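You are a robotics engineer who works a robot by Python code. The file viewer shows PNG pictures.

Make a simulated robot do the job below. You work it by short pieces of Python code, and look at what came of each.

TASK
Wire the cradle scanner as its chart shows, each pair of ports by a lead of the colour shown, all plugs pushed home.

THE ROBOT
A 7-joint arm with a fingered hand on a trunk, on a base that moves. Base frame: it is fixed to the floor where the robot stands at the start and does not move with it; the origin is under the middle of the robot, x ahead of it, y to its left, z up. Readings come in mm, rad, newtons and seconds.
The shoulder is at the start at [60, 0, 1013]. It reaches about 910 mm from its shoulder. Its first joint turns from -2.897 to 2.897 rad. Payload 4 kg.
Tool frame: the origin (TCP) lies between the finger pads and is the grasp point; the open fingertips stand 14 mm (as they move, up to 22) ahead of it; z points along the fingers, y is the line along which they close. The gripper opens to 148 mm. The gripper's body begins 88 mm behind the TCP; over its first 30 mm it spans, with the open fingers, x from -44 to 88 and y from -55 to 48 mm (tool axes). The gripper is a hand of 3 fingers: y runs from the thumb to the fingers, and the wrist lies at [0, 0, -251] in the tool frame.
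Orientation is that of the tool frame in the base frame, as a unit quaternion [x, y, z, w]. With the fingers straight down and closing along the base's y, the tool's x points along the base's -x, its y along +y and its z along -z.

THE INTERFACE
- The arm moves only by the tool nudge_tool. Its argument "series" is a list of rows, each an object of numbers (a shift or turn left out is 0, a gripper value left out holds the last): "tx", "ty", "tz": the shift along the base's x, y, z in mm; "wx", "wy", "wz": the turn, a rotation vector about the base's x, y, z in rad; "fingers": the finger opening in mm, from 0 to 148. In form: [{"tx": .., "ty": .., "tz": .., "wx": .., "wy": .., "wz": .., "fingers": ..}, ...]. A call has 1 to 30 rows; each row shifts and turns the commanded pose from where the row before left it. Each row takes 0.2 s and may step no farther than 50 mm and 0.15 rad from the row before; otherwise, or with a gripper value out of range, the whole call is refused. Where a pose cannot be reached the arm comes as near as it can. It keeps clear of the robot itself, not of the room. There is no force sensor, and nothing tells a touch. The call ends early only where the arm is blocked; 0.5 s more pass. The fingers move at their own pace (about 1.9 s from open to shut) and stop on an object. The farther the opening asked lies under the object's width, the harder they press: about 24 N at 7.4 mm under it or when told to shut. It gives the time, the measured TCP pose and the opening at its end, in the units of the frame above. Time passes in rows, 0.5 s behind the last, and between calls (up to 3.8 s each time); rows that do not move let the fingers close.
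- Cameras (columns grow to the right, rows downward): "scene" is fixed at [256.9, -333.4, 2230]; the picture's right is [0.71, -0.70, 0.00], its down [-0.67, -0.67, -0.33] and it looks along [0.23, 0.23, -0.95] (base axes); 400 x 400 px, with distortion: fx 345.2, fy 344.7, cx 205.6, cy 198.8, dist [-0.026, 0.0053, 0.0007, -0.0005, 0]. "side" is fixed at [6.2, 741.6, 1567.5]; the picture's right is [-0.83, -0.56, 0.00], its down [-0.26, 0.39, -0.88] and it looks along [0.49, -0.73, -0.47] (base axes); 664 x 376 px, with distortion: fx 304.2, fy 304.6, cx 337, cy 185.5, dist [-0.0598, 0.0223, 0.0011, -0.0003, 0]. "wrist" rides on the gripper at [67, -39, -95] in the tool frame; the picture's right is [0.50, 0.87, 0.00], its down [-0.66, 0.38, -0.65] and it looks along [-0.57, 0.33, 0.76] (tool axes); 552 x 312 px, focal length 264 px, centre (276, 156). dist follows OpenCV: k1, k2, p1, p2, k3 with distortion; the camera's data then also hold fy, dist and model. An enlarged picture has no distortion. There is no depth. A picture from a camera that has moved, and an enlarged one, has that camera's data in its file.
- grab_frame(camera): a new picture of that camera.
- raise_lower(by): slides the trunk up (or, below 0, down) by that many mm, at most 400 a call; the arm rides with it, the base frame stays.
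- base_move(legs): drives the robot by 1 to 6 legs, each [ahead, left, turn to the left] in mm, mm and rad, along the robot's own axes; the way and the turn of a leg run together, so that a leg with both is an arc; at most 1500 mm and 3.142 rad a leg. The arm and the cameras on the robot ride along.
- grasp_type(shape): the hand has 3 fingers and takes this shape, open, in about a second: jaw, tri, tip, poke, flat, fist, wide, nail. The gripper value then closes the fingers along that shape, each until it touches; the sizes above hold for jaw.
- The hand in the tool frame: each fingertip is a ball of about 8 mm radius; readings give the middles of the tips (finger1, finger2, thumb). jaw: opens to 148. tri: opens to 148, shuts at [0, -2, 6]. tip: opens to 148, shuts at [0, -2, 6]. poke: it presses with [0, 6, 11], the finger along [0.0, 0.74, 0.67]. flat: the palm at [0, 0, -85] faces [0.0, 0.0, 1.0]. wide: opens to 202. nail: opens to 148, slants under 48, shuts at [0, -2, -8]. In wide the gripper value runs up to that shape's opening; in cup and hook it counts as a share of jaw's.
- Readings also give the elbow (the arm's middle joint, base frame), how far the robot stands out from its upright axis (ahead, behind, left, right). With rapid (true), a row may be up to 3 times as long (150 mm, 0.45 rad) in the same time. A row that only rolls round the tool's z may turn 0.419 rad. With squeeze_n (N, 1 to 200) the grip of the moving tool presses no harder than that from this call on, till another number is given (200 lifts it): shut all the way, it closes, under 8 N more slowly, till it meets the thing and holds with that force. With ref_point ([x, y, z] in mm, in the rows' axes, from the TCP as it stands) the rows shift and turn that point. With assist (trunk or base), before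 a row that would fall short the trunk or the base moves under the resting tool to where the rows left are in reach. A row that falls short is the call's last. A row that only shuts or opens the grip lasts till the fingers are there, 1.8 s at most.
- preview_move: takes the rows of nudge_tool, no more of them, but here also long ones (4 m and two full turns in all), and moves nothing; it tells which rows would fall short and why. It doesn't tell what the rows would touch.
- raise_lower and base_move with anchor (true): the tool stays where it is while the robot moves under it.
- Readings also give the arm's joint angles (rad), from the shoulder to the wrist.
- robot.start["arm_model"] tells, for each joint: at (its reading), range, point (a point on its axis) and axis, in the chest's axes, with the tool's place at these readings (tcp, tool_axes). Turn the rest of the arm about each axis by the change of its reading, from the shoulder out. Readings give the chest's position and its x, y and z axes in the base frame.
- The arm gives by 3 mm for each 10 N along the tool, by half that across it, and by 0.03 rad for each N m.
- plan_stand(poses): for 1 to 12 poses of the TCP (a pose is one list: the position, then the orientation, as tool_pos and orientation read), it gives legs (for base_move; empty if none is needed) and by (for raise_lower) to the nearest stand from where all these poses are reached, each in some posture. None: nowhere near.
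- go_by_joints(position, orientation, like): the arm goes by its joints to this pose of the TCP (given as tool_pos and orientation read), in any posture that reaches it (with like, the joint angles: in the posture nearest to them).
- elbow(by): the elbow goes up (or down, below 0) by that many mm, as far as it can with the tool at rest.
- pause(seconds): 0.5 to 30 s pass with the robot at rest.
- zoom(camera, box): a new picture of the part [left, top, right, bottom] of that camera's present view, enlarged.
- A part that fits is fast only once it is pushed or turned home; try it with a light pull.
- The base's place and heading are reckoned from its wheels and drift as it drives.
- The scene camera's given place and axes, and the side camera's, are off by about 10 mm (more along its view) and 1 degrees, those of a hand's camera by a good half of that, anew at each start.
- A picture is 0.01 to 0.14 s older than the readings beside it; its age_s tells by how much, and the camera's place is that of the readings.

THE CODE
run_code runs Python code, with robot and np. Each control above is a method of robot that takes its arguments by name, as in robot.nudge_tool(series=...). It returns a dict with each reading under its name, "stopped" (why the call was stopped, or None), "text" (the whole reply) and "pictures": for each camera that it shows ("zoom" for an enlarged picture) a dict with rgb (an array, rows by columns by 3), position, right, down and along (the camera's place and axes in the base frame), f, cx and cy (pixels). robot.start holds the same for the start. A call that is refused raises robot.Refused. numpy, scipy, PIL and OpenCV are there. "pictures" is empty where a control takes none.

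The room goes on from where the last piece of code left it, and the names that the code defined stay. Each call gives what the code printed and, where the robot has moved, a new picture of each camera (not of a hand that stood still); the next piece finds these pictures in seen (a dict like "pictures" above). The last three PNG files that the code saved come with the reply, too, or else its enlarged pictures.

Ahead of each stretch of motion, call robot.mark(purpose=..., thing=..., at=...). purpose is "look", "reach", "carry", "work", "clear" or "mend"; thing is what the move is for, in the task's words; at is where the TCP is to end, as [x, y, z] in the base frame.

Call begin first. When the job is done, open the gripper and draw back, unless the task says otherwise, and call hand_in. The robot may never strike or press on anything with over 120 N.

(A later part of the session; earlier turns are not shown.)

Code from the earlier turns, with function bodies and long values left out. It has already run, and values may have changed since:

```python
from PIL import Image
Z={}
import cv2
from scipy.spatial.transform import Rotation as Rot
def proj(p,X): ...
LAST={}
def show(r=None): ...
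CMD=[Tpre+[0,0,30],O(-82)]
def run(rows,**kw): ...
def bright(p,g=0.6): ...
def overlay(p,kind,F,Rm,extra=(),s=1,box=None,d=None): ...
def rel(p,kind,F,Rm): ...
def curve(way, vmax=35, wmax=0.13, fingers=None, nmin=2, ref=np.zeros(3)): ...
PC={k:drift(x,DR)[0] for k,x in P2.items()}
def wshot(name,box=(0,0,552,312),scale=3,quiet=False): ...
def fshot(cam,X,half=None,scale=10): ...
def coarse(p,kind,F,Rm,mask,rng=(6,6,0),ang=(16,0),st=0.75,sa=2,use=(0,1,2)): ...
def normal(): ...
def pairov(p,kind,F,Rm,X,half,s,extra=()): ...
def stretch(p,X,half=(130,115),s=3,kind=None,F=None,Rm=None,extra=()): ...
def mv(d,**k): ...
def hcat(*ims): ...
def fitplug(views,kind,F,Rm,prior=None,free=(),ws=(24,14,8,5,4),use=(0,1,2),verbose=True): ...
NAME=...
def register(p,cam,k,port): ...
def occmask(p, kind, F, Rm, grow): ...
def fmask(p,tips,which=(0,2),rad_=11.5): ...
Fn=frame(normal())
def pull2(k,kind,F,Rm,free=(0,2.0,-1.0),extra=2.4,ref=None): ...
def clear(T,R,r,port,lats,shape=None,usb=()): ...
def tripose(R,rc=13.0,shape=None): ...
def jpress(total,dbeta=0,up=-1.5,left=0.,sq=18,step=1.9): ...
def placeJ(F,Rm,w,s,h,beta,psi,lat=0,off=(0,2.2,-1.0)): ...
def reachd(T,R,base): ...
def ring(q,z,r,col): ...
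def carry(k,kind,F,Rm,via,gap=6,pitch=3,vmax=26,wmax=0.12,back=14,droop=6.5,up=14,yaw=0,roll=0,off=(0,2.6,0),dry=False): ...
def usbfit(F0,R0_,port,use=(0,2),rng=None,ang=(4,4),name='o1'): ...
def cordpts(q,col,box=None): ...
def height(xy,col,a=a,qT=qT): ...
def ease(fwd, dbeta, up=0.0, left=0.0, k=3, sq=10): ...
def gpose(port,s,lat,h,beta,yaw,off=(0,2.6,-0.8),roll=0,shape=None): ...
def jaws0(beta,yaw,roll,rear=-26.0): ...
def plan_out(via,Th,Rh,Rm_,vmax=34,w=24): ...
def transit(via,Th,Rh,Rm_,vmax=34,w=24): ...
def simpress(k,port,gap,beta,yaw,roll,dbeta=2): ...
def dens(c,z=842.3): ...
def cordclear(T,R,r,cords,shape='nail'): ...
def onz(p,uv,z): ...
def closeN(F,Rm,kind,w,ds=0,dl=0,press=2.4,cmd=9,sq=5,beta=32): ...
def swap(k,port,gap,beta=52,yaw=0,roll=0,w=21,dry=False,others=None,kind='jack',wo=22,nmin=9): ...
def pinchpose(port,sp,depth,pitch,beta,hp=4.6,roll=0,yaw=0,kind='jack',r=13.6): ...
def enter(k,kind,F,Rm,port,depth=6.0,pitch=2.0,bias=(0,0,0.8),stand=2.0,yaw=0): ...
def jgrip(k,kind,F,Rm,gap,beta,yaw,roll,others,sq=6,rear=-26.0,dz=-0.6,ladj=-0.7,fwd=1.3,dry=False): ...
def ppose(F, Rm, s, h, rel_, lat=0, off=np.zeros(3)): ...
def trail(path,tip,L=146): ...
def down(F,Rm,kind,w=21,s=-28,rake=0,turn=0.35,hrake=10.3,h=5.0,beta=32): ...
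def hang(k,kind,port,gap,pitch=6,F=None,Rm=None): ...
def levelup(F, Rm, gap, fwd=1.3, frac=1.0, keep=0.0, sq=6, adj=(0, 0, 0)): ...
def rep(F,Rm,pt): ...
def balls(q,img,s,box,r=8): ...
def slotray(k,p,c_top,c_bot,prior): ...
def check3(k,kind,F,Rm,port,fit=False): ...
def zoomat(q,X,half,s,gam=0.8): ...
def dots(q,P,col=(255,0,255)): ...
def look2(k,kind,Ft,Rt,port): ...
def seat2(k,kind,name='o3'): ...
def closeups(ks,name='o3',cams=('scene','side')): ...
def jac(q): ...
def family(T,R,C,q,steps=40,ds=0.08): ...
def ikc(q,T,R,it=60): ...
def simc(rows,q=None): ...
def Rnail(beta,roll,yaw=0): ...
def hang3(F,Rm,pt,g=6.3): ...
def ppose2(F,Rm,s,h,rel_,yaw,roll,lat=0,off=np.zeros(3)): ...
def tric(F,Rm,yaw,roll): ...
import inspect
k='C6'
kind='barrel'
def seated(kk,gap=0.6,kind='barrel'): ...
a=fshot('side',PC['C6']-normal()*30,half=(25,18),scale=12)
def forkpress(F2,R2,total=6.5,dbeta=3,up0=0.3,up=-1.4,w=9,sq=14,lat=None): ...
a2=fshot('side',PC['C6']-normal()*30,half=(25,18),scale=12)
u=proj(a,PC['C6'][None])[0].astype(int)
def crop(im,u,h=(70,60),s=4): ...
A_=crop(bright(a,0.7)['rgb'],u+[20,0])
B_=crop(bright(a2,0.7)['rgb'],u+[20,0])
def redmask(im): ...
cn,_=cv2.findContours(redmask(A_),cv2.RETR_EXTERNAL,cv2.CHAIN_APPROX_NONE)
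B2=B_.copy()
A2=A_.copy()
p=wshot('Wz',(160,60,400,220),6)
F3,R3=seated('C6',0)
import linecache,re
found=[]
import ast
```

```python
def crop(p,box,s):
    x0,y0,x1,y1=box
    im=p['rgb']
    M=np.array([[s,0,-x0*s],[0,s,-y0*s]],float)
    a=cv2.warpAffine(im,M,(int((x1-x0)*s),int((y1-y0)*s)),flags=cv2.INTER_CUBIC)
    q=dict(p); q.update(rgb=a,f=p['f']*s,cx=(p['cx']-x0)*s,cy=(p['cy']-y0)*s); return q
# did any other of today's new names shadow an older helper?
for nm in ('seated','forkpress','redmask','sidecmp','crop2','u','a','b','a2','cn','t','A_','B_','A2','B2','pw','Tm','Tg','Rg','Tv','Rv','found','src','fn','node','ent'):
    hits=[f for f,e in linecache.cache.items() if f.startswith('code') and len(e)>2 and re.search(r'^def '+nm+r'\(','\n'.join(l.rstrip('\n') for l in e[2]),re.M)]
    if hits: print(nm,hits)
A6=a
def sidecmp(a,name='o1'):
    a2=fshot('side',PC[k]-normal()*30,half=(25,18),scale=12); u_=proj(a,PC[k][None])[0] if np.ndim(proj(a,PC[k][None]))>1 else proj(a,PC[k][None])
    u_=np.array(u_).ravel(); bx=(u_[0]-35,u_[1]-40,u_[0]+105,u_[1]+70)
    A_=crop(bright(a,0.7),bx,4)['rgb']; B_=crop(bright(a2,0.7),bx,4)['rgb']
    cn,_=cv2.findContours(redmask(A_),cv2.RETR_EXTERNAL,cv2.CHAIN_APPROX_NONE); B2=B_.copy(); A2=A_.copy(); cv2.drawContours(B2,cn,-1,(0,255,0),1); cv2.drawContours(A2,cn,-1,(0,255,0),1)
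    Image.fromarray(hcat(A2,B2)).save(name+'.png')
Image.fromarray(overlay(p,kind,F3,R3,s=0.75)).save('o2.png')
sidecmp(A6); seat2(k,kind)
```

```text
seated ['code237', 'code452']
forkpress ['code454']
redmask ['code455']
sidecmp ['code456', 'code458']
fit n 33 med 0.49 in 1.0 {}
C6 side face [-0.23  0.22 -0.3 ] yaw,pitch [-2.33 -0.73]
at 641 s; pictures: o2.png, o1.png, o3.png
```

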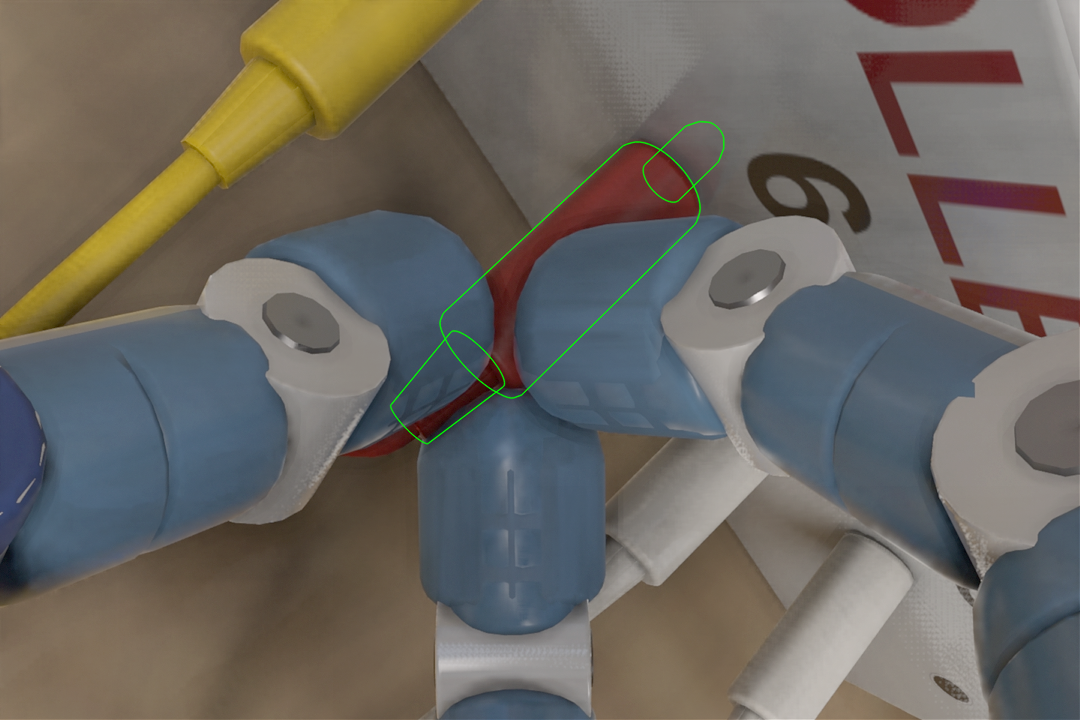

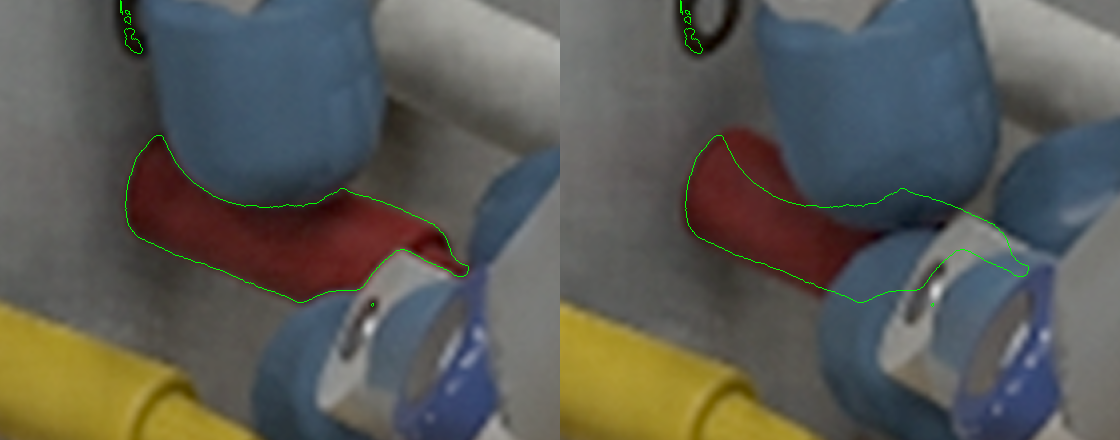

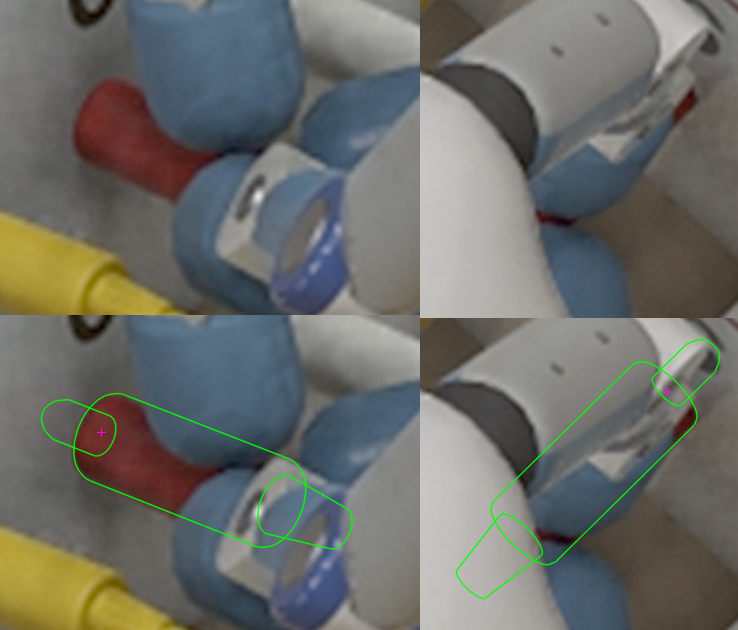

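```python
src=''.join(l if l.endswith('\n') else l+'\n' for l in linecache.cache['code237'][2])
for node in ast.parse(src).body:
    if isinstance(node,ast.FunctionDef) and node.name=='seated': print(ast.get_source_segment(src,node))
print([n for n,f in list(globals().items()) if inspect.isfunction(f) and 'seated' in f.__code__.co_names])
for beta in (38,41,44):
  for rear in (-27,-28.5,-30):
    s0=jaws0(beta,0,0,rear); T_,R_=gpose(PC['C6'],s0,0,0,beta,0,off=(0,0,0),roll=0,shape='jaw')
    c,r_,t=tripose(R_,shape='jaw')
    print(beta,rear,'r',round(r_,1),'tips',(t+[s0,0,0]).round(1)[:2].tolist(),[(rr,clear(T_,R_,rr,PC['C6'],[36],shape='jaw')[36],clear(T_,R_,rr,PC['C6'],[36],shape='jaw')['panel']) for rr in (14.5,16.5,18)])
```

```text
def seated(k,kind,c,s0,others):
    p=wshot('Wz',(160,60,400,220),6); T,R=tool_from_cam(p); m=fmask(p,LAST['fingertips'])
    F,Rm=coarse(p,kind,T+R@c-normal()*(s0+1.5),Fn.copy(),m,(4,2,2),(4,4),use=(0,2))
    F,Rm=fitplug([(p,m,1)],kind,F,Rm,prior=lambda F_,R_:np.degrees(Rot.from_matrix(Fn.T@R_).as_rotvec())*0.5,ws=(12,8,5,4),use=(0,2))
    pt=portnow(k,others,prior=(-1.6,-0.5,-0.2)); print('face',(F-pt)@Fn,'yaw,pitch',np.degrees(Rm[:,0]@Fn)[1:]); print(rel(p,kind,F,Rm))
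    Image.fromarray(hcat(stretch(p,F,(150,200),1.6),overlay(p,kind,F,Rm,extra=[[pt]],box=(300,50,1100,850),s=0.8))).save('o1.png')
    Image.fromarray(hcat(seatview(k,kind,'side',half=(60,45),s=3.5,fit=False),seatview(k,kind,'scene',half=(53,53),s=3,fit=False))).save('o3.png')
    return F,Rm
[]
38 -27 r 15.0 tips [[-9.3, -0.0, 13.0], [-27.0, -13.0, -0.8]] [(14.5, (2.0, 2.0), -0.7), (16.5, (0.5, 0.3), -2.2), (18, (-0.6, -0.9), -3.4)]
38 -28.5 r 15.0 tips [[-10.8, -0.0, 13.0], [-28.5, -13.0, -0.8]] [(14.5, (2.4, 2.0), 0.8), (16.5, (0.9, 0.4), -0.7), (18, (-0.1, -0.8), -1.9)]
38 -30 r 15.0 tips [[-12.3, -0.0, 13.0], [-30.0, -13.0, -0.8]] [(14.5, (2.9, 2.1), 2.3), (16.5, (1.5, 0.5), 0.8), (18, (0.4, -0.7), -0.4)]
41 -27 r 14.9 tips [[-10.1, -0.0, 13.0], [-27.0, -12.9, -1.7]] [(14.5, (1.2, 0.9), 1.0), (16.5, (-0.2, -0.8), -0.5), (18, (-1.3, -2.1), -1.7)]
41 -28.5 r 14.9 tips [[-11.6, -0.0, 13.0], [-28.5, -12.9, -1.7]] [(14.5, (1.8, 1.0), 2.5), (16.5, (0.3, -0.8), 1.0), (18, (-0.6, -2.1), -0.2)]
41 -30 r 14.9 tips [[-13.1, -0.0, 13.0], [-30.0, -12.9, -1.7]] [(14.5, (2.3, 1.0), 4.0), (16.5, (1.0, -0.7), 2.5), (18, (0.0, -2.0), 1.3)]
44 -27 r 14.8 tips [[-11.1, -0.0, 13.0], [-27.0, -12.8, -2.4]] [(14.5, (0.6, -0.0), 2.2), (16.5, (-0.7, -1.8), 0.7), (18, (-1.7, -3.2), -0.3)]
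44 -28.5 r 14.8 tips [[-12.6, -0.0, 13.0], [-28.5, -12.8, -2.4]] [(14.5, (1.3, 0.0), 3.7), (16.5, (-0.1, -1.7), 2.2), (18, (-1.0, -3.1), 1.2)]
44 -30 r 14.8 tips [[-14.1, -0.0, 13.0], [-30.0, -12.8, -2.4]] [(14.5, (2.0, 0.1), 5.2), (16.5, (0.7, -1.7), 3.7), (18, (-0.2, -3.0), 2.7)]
at 641 s; pictures: none, as the robot has not moved
```

```python
seatfit=seated
F=PC['C6']+Fn@np.array([-1.4,-0.6,-0.35]); Rm=Fn.copy(); off=np.array([-0.6,9.0,-0.7])
s0=jaws0(44.5,0,-2,-28); Tg,Rg=ppose2(F,Rm,s0,0.5,44.5,0,-2,off=off); print(Tg-CMD[0])
print(clear(Tg+off,Rg,18,F,[36,0,-36],shape='jaw'),clear(Tg+off,Rg,14.5,F,[36,0,-36],shape='jaw'))
robot.mark(purpose='mend',thing='red lead plug in '+NAME['C6']+': grip its body',at=Tg.tolist())
run([dict(fingers=19.5)]+curve([(Tg,Rg)],vmax=3,wmax=0.03)); show(); p=wshot('Wz',(160,60,400,220),6)
F3,R3=seatfit('C6',0.3); print(rel(p,kind,F3,R3)); tric(F3,Fn,0,-2)
Image.fromarray(overlay(p,kind,F3,R3,s=0.75)).save('o2.png'); sidecmp(A6)
b=fshot('side',PC['C6']-normal()*30,half=(25,18),scale=12); c_=fshot('scene',PC['C6']-normal()*30,half=(18,18),scale=12)
Image.fromarray(hcat(bright(b,0.8)['rgb'],bright(c_,0.8)['rgb'])).save('o3.png')
```

```text
[ 5.96  0.23 -1.99]
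{36: (-0.7, -2.3), 0: (1.5, 9.0), -36: (-1.5, -3.6), 'table': 27.9, 'panel': 0.9} {36: (1.7, 0.8), 0: (-1.6, 6.7), -36: (0.8, -0.7), 'table': 29.2, 'panel': 3.4}
cmd [ 735.14 -191.96  888.02] meas-cmd [-1.84  8.26  0.68] [-0.1   0.13 -0.05]
t 642.1 pos [733.3, -183.7, 888.7] w 19.4 tips [[15.1, 9.0, 5.7], [-14.5, 8.3, 6.3], [-0.5, -16.4, 5.9]] q [ 42.  24.  52. 109. 117. -20. -65.] elbow [274.8, -267.7, 1208.5] base [80.2, -182.9, -0.001] chest [80.2, -182.4, 910.3]
camTCP-cmd [-1.21  8.99  0.41] [-0.24  0.09 -0.25]
fit n 104 med 0.62 in 0.66 {}
C6 face-PC [-1.57 -0.78 -0.37] yaw,pitch [-3.34  0.72]
[[-10.57  -1.3   16.93]
 [-28.19 -15.87  -1.89]
 [-30.15  12.44  -0.86]]
tripod centre in plug axes [-25.72   0.1    1.82]
at 642 s; pictures: scene, wrist, side, o2.png, o1.png, o3.png
```

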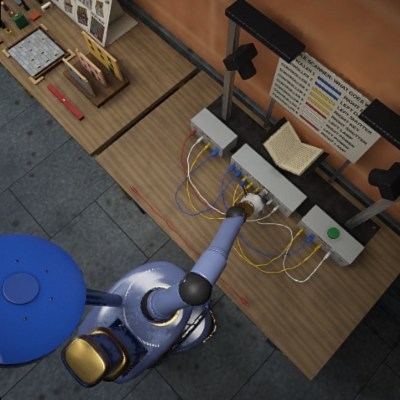

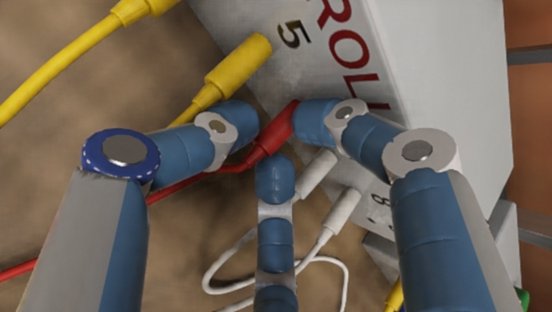

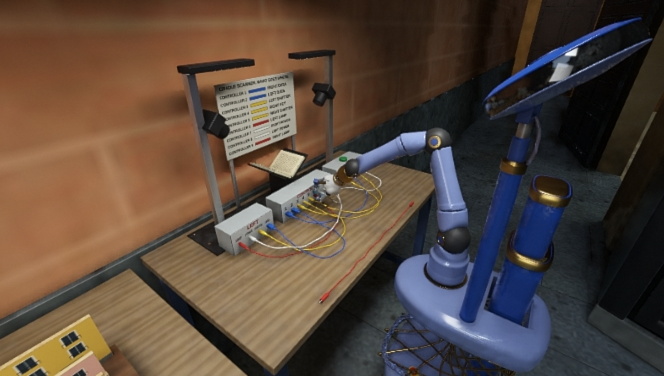

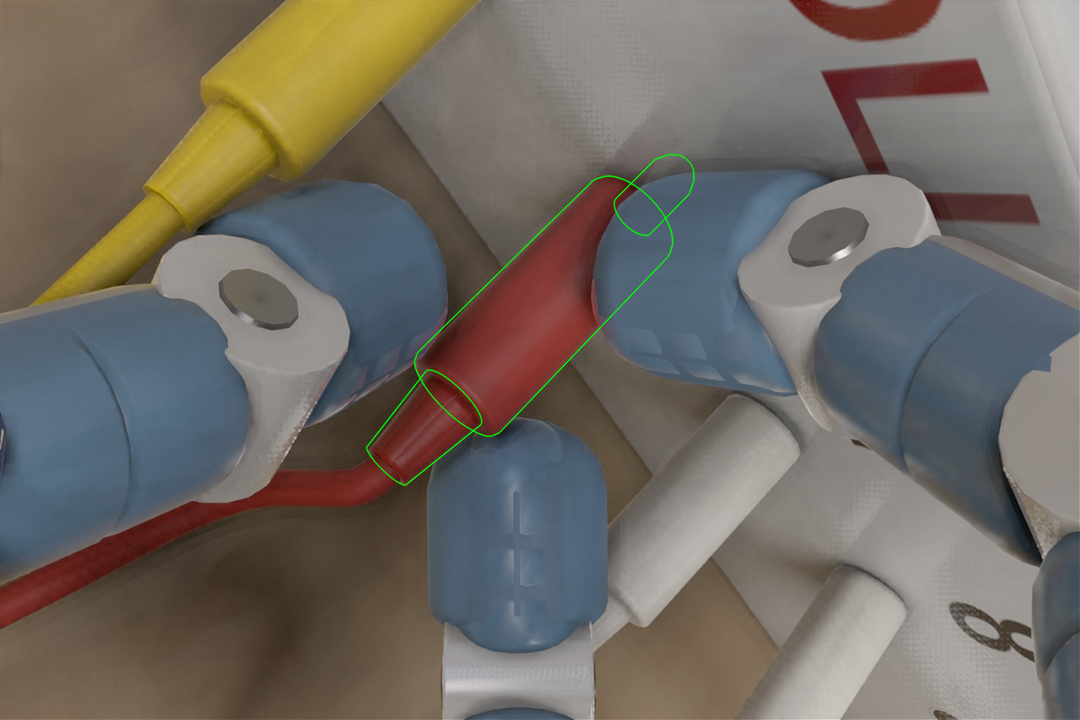

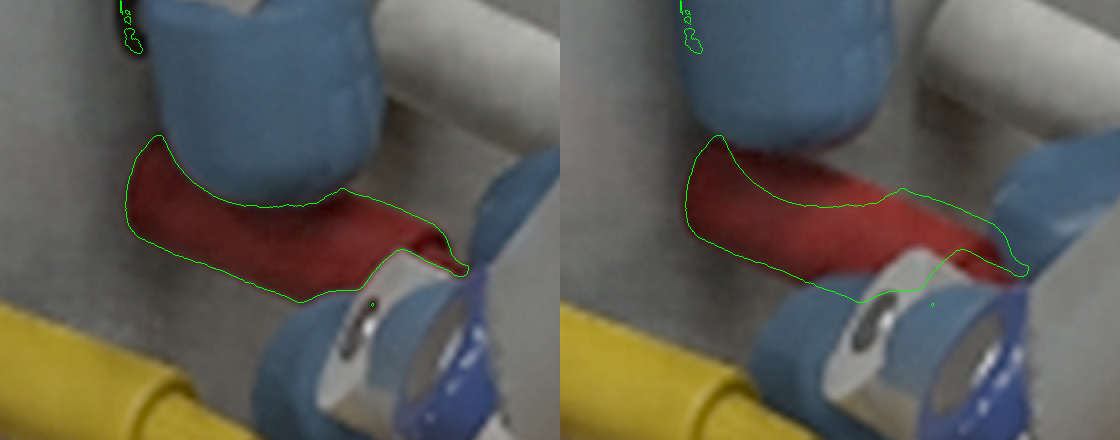

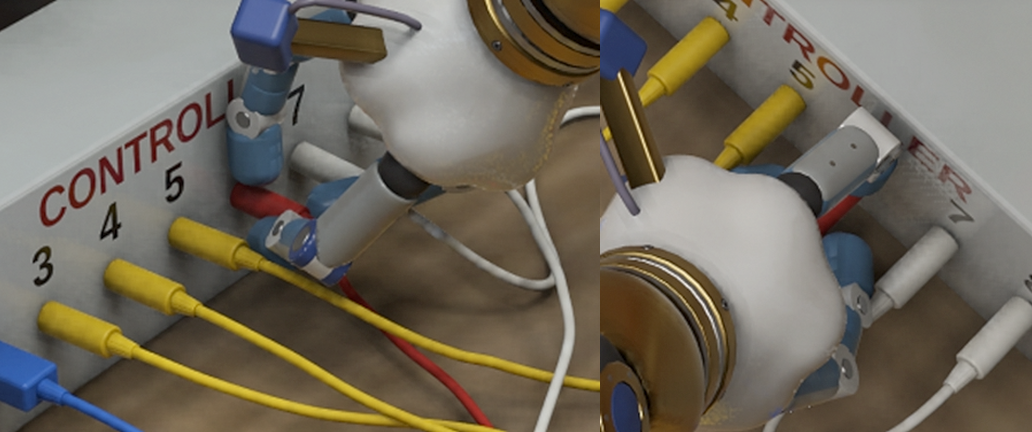

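```python
robot.mark(purpose='mend',thing='red lead plug in '+NAME['C6']+': press home',at=(CMD[0]+Fn@np.array([6.5,0,-3.3])).tolist())
run([mv((0.8,0.1,-1.6)),dict(fingers=0)],squeeze_n=12); show()
jpress(5.6,dbeta=1.5,up=-1.8,sq=18,step=2.0)
p=wshot('Wz',(160,60,400,220),6)
F3,R3=seatfit('C6',0.); print(rel(p,kind,F3,R3))
Image.fromarray(overlay(p,kind,F3,R3,s=0.75)).save('o2.png'); sidecmp(A6); seat2(k,kind)
```

```text
cmd [ 735.94 -191.87  886.42] meas-cmd [-0.24  8.87  0.58] [-0.15 -0.29 -0.28]
t 643.4 pos [735.7, -183.0, 887.0] w 12.0 tips [[11.6, 6.9, 6.0], [-11.0, 6.9, 6.6], [0.0, -13.6, 6.2]] q [ 41.  24.  51. 108. 116. -19. -64.] elbow [279.7, -267.4, 1208.3] base [80.3, -182.9, -0.001] chest [80.1, -182.5, 910.3]
cmd [ 741.31 -191.96  884.62] meas-cmd [-3.91  8.06  3.28] [-0.09 -0.19 -0.13]
t 644.7 pos [737.4, -183.9, 887.9] w 13.2 tips [[8.5, 4.9, 4.2], [-11.0, 5.8, 5.1], [0.5, -12.2, 4.8]] q [ 39.  23.  48. 109. 113. -17. -60.] elbow [279.2, -260.6, 1210.0] base [80.2, -182.9, -0.001] chest [80.3, -181.2, 910.8]
camTCP-cmd [-3.43  8.54  3.06] [-0.1  -0.14 -0.14]
fit n 79 med 0.56 in 0.68 {}
C6 face-PC [-1.12 -0.66 -0.35] yaw,pitch [-3.21  0.33]
[[-13.94  -1.54  12.05]
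 [-24.18 -12.22  -0.71]
 [-24.89   9.07   0.9 ]]
fit n 41 med 0.39 in 0.98 {}
C6 side face [-0.45 -0.01  0.02] yaw,pitch [-4.14  1.  ]
at 645 s; pictures: scene, wrist, side, o2.png, o1.png, o3.png
```

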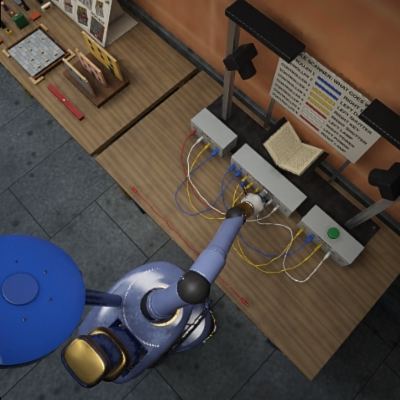

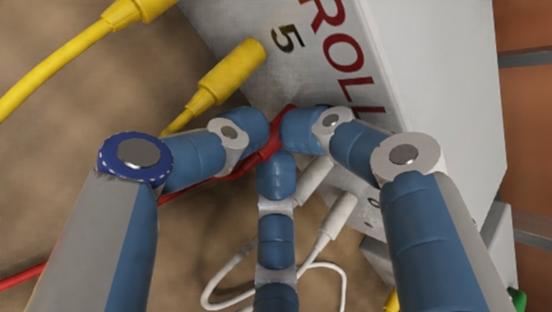

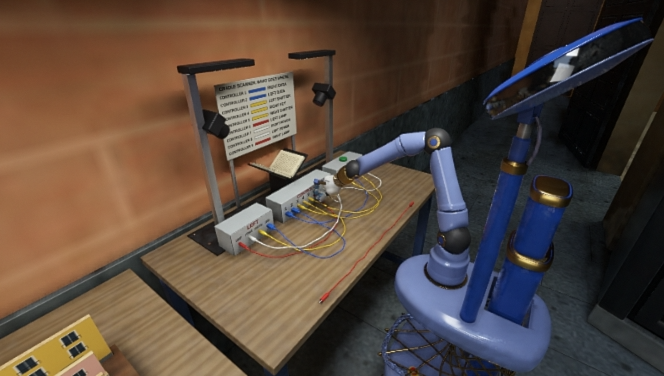

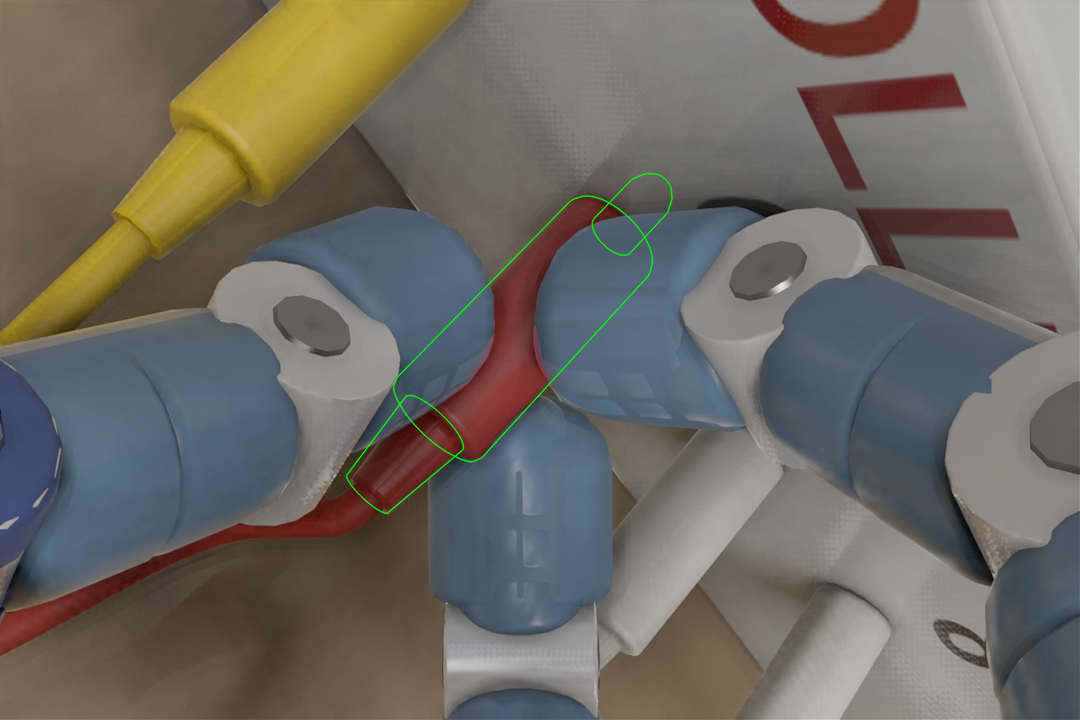

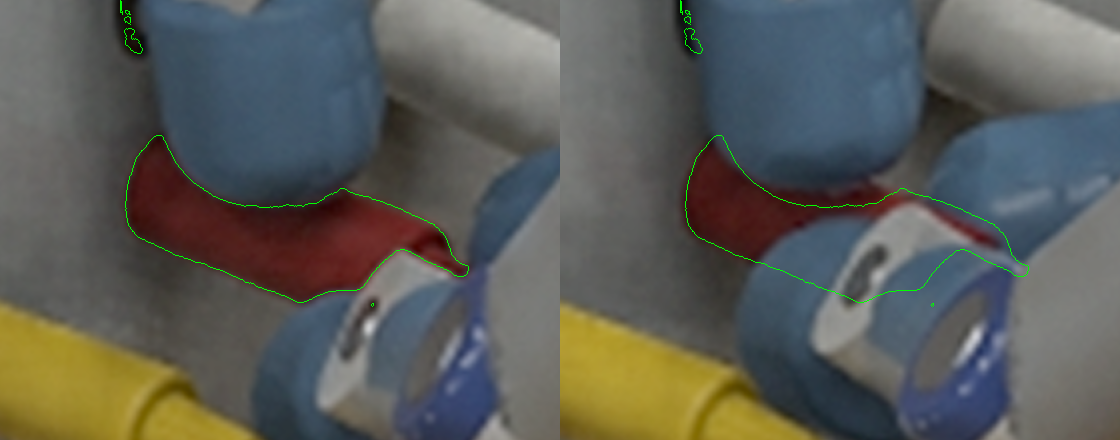

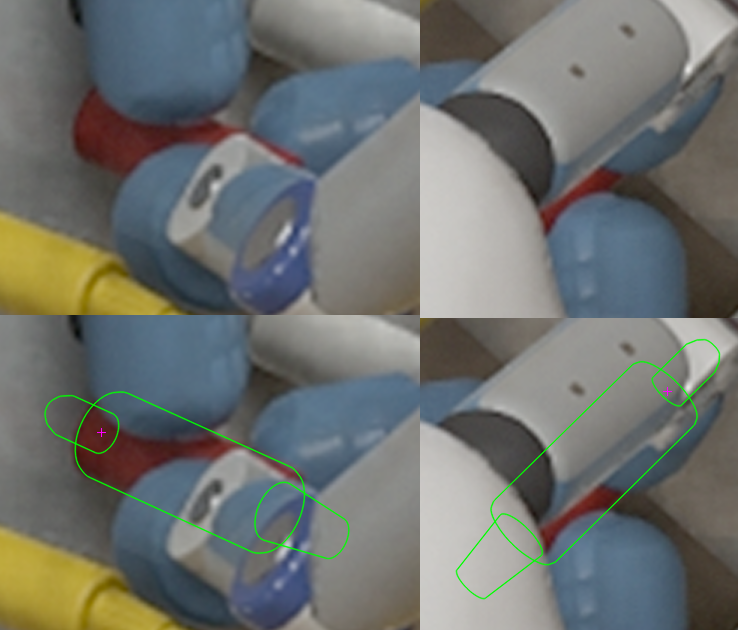

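```python
def fixedfit(k,kind,name='o3',F0=None,R0=None):
    port=PC[k]; qs=[register(fshot(cam,port-normal()*18),cam,k,port) for cam in('side','scene')]
    F_,R_=(port.copy() if F0 is None else F0),(Fn.copy() if R0 is None else R0)
    vs=[(q_,occmask(q_,kind,F_,R_,0.5),0.4) for q_ in qs]
    F_,R_=fitplug(vs,kind,F_,R_,prior=lambda F,R:np.r_[((F-port)@Fn)[1:]*3,np.degrees(Rot.from_matrix(Fn.T@R).as_rotvec())*[0.5,0.1,0.1]],ws=(10,7,5,4),use=(0,2))
    print(k,'face',(F_-port)@Fn,'yaw,pitch',np.degrees(R_[:,0]@Fn)[1:])
    Image.fromarray(hcat(*[pairov(q_,kind,F_,R_,port-normal()*18,hf,s_,[[port]]) for q_,hf,s_ in zip(qs,((60,45),(53,53)),(3.5,3))])).save(name+'.png'); return F_,R_
fixedfit(k,kind)
m=fmask(p,LAST['fingertips'])
Fw,Rw=fitplug([(p,m,1)],kind,F3,R3,prior=None,ws=(8,5,4),use=(0,2)); print((Fw-PC[k])@Fn,np.degrees(Rw[:,0]@Fn)[1:]); print(rel(p,kind,Fw,Rw))
Image.fromarray(overlay(p,kind,Fw,Rw,s=0.75)).save('o2.png')
```

```text
fit n 66 med 0.34 in 0.98 {}
C6 face [0.03 0.07 0.1 ] yaw,pitch [-2.18  2.82]
fit n 78 med 0.43 in 0.91 {}
[ 0.37 -1.43 -1.8 ] [2.53 8.74]
[[-13.32   0.71  15.63]
 [-26.33  -8.89   4.67]
 [-24.68  12.36   6.04]]
at 645 s; pictures: o3.png, o2.png
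```

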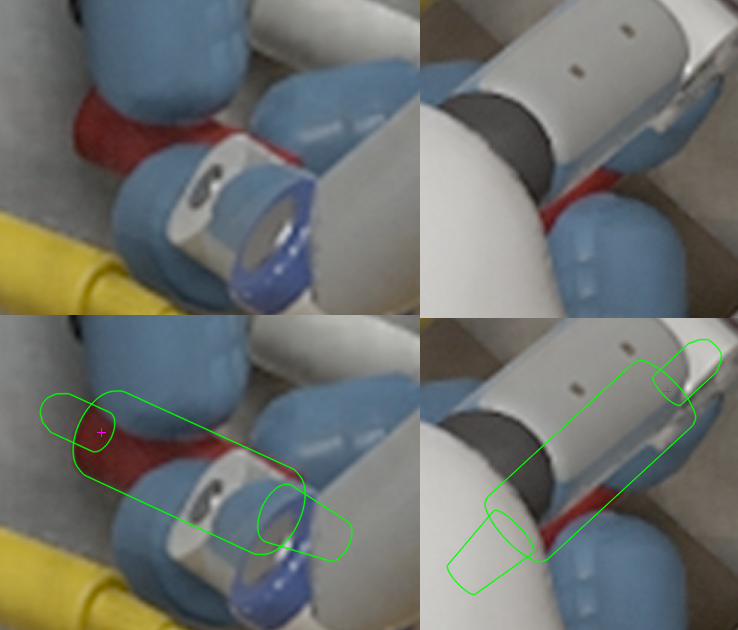

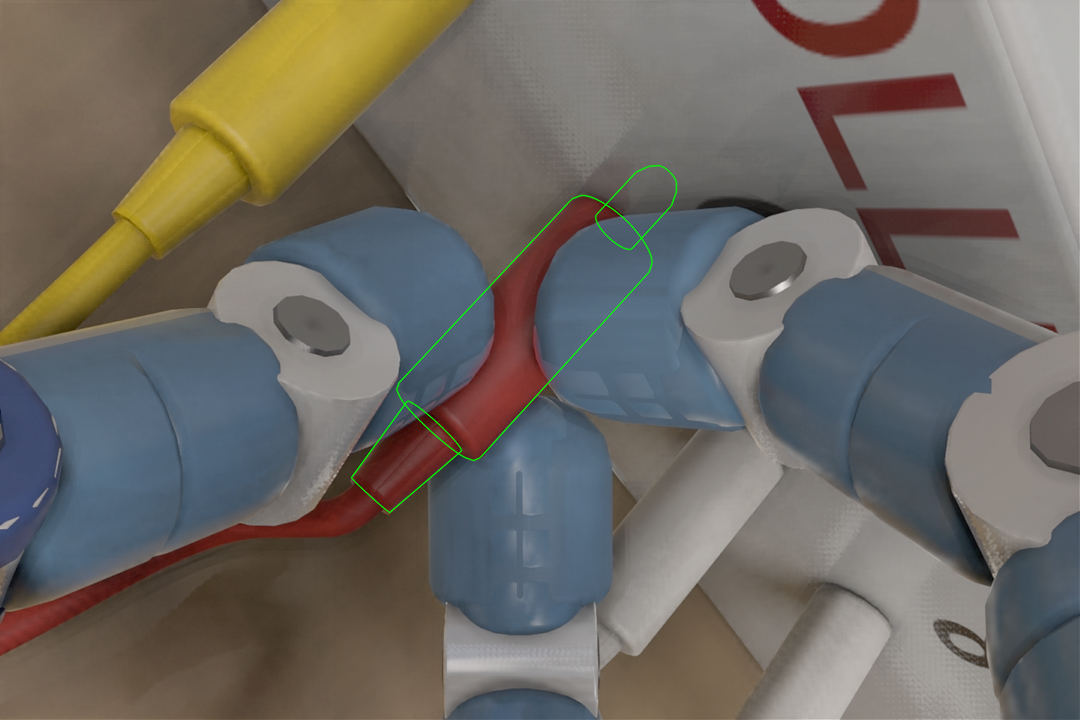

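```python
run([mv((0.3,-0.4,1.2)),mv((0.7,-0.3,1.0))],squeeze_n=20); show()
p=wshot('Wz',(160,60,400,220),6)
F3,R3=seatfit('C6',0.); print(rel(p,kind,F3,R3)); fixedfit(k,kind); sidecmp(A6)
```

```text
cmd [ 742.29 -192.67  886.82] meas-cmd [-3.19  8.67  3.08] [-0.09 -0.19 -0.13]
t 645.6 pos [739.1, -184.0, 889.9] w 12.7 tips [[6.6, 3.9, 2.7], [-11.0, 5.8, 5.1], [0.5, -12.2, 4.8]] q [ 40.  23.  49. 109. 113. -17. -61.] elbow [277.7, -262.1, 1211.6] base [80.3, -182.9, -0.001] chest [80.5, -181.4, 910.8]
camTCP-cmd [-3.65  8.57  2.25] [-0.06 -0.2  -0.08]
fit n 76 med 0.85 in 0.64 {}
C6 face-PC [-1.37 -0.79 -0.29] yaw,pitch [-1.83  0.17]
[[-15.51  -1.85  12.85]
 [-23.39 -12.14   0.55]
 [-23.61   9.16   2.17]]
fit n 56 med 0.57 in 0.93 {}
C6 face [0.17 0.15 0.03] yaw,pitch [-1.62 -3.55]
at 646 s; pictures: scene, wrist, side, o3.png, o1.png
```

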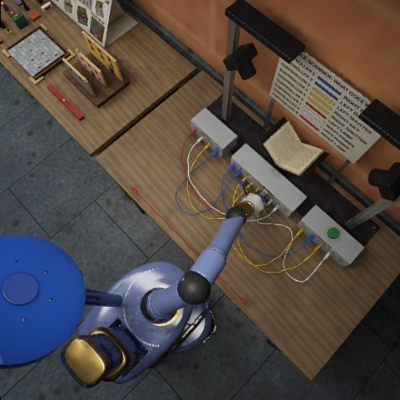

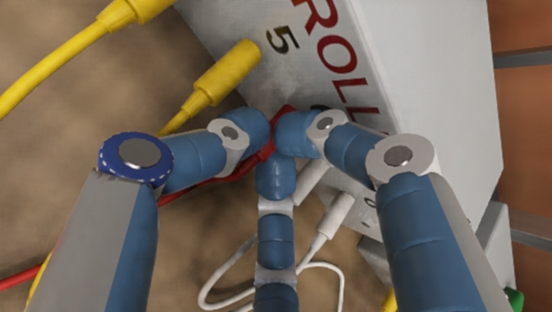

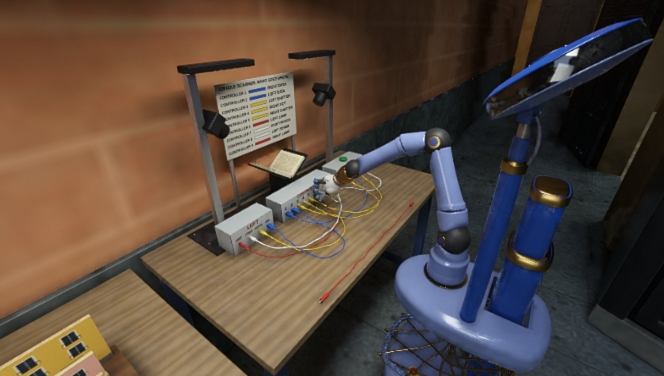

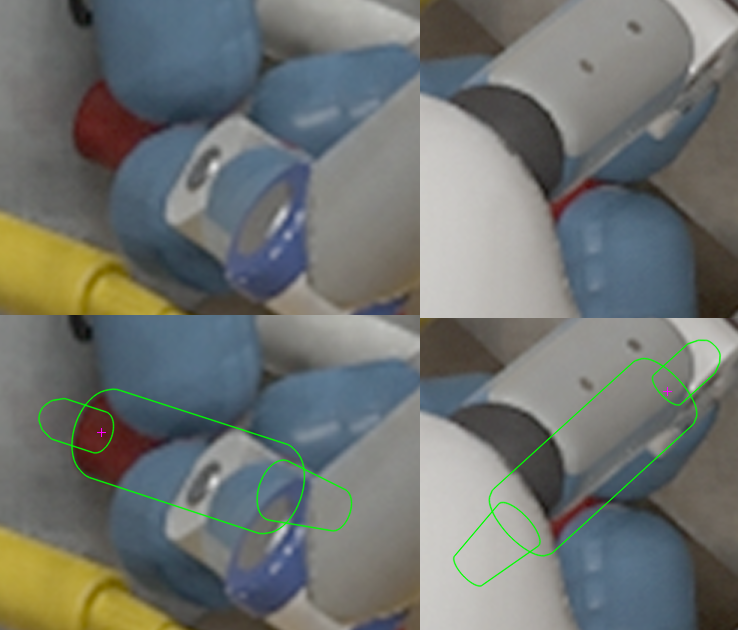

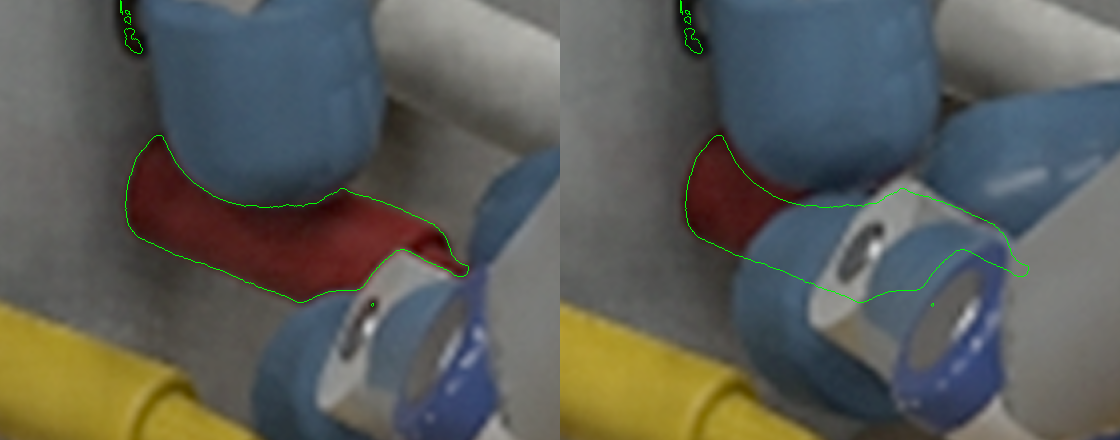

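```python
F1,R1=pull2(k,kind,F3,Fn,free=(-0.6,8.6,1.2),extra=2.2)
p=Z['Wz']; F4,R4=seatfit('C6',0.); print(rel(p,kind,F4,R4)); fixedfit(k,kind); sidecmp(A6)
```

```text
cmd [ 737.14 -192.62  888.28] meas-cmd [-0.44  9.12  0.82] [-0.05 -0.2  -0.23]
t 646.5 pos [736.7, -183.5, 889.1] w 11.0 tips [[2.5, 2.5, 0.7], [-8.2, 8.2, 4.1], [0.6, -7.7, 3.0]] q [ 40.  23.  49. 109. 113. -17. -61.] elbow [276.2, -259.2, 1212.0] base [80.4, -182.9, -0.001] chest [81.7, -181.7, 911.7]
camTCP-cmd [-0.05  8.22  2.07] [-0.12 -0.08 -0.22]
fit n 57 med 0.77 in 0.72 {}
C6 face-PC [-2.5  -1.72 -0.31] yaw,pitch [-1.34  0.1 ]
[[-20.35  -2.01  12.43]
 [-22.15 -12.1    5.12]
 [-23.55   6.02   6.24]]
fit n 124 med 0.57 in 0.91 {}
C6 face [-1.25  0.39  0.16] yaw,pitch [-5.05  7.21]
at 646 s; pictures: scene, wrist, side, o2.png, o3.png, o1.png
```

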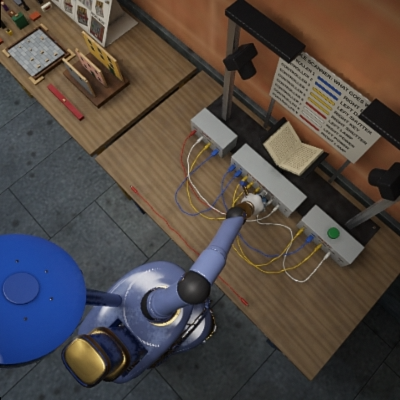

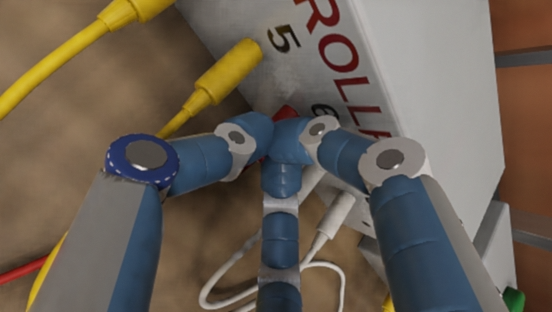

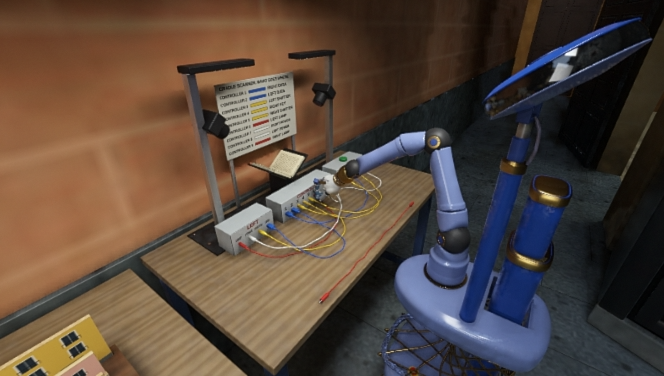

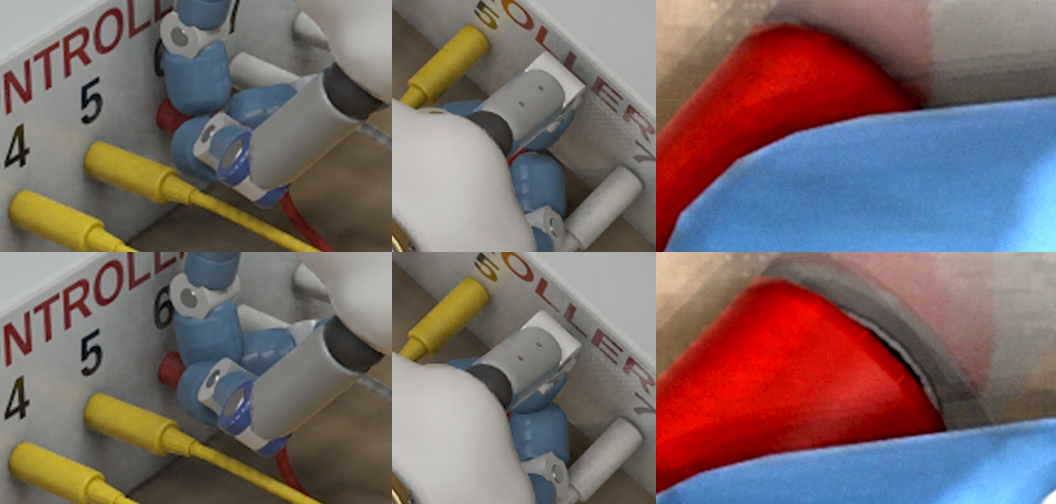

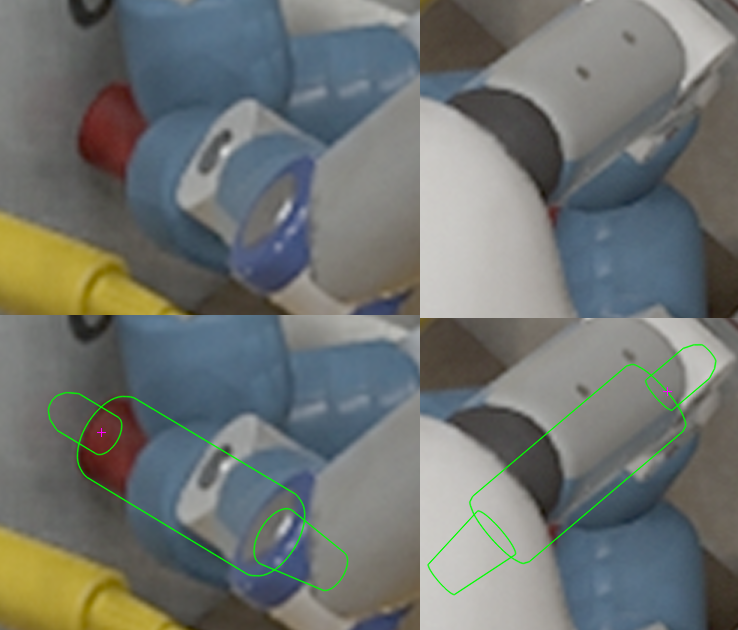

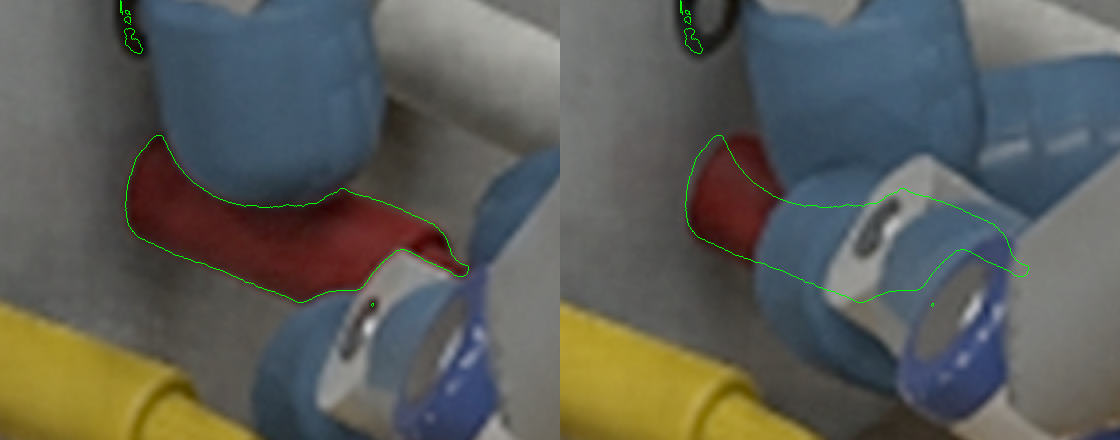

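```python
robot.mark(purpose='mend',thing='red lead plug in '+NAME['C6']+': grip it lower',at=(CMD[0]+Fn@np.array([-2.5,0.3,0.5])).tolist())
run([dict(fingers=20),mv((-2.5,0.5,0.3))]); show(); p=wshot('Wz',(160,60,400,220),6)
Fx,Rx=fixedfit(k,kind); sidecmp(A6)
m=fmask(p,LAST['fingertips'])
pt=PC[k]+np.array([-0.8,-0.7,-0.35])
Fw,Rw=coarse(p,kind,pt-normal()*1.0,Rx,m,(2,2,0.5),(2,2),use=(0,2))
Fw,Rw=fitplug([(p,m,1)],kind,Fw,Rw,prior=lambda F,R:np.r_[(F[2]-pt[2])*15,np.degrees(Rot.from_matrix(Rx.T@R).as_rotvec())*[0.5,2,2]],ws=(8,5,4),use=(0,2)); print((Fw-PC[k])@Fn,np.degrees(Rw[:,0]@Fn)[1:]); print(rel(p,kind,Fw,Rw))
Image.fromarray(hcat(stretch(p,Fw,(150,200),1.8),overlay(p,kind,Fw,Rw,box=(300,50,1100,850),s=0.9))).save('o2.png')
```

```text
cmd [ 734.64 -192.08  888.58] meas-cmd [ 0.96  8.28 -2.08] [-0.13  0.06 -0.18]
t 647.8 pos [735.6, -183.8, 886.5] w 20.0 tips [[15.4, 9.0, 5.9], [-17.4, 8.6, 6.3], [0.4, -17.8, 6.7]] q [ 40.  23.  49. 110. 114. -17. -61.] elbow [273.9, -260.1, 1211.5] base [80.2, -182.9, -0.001] chest [81.7, -181.5, 911.7]
camTCP-cmd [-0.83  8.75 -0.76] [-0.19  0.21 -0.11]
fit n 73 med 0.28 in 0.93 {}
C6 face [-0.34 -0.07 -0.05] yaw,pitch [-0.34  5.24]
fit n 117 med 0.63 in 0.8 {}
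[-2.2  -0.6  -0.44] [0.66 6.16]
[[ -8.36  -0.92  17.71]
 [-30.38 -16.05  -1.31]
 [-27.91  15.62   0.74]]
at 648 s; pictures: scene, wrist, side, o3.png, o1.png, o2.png
```

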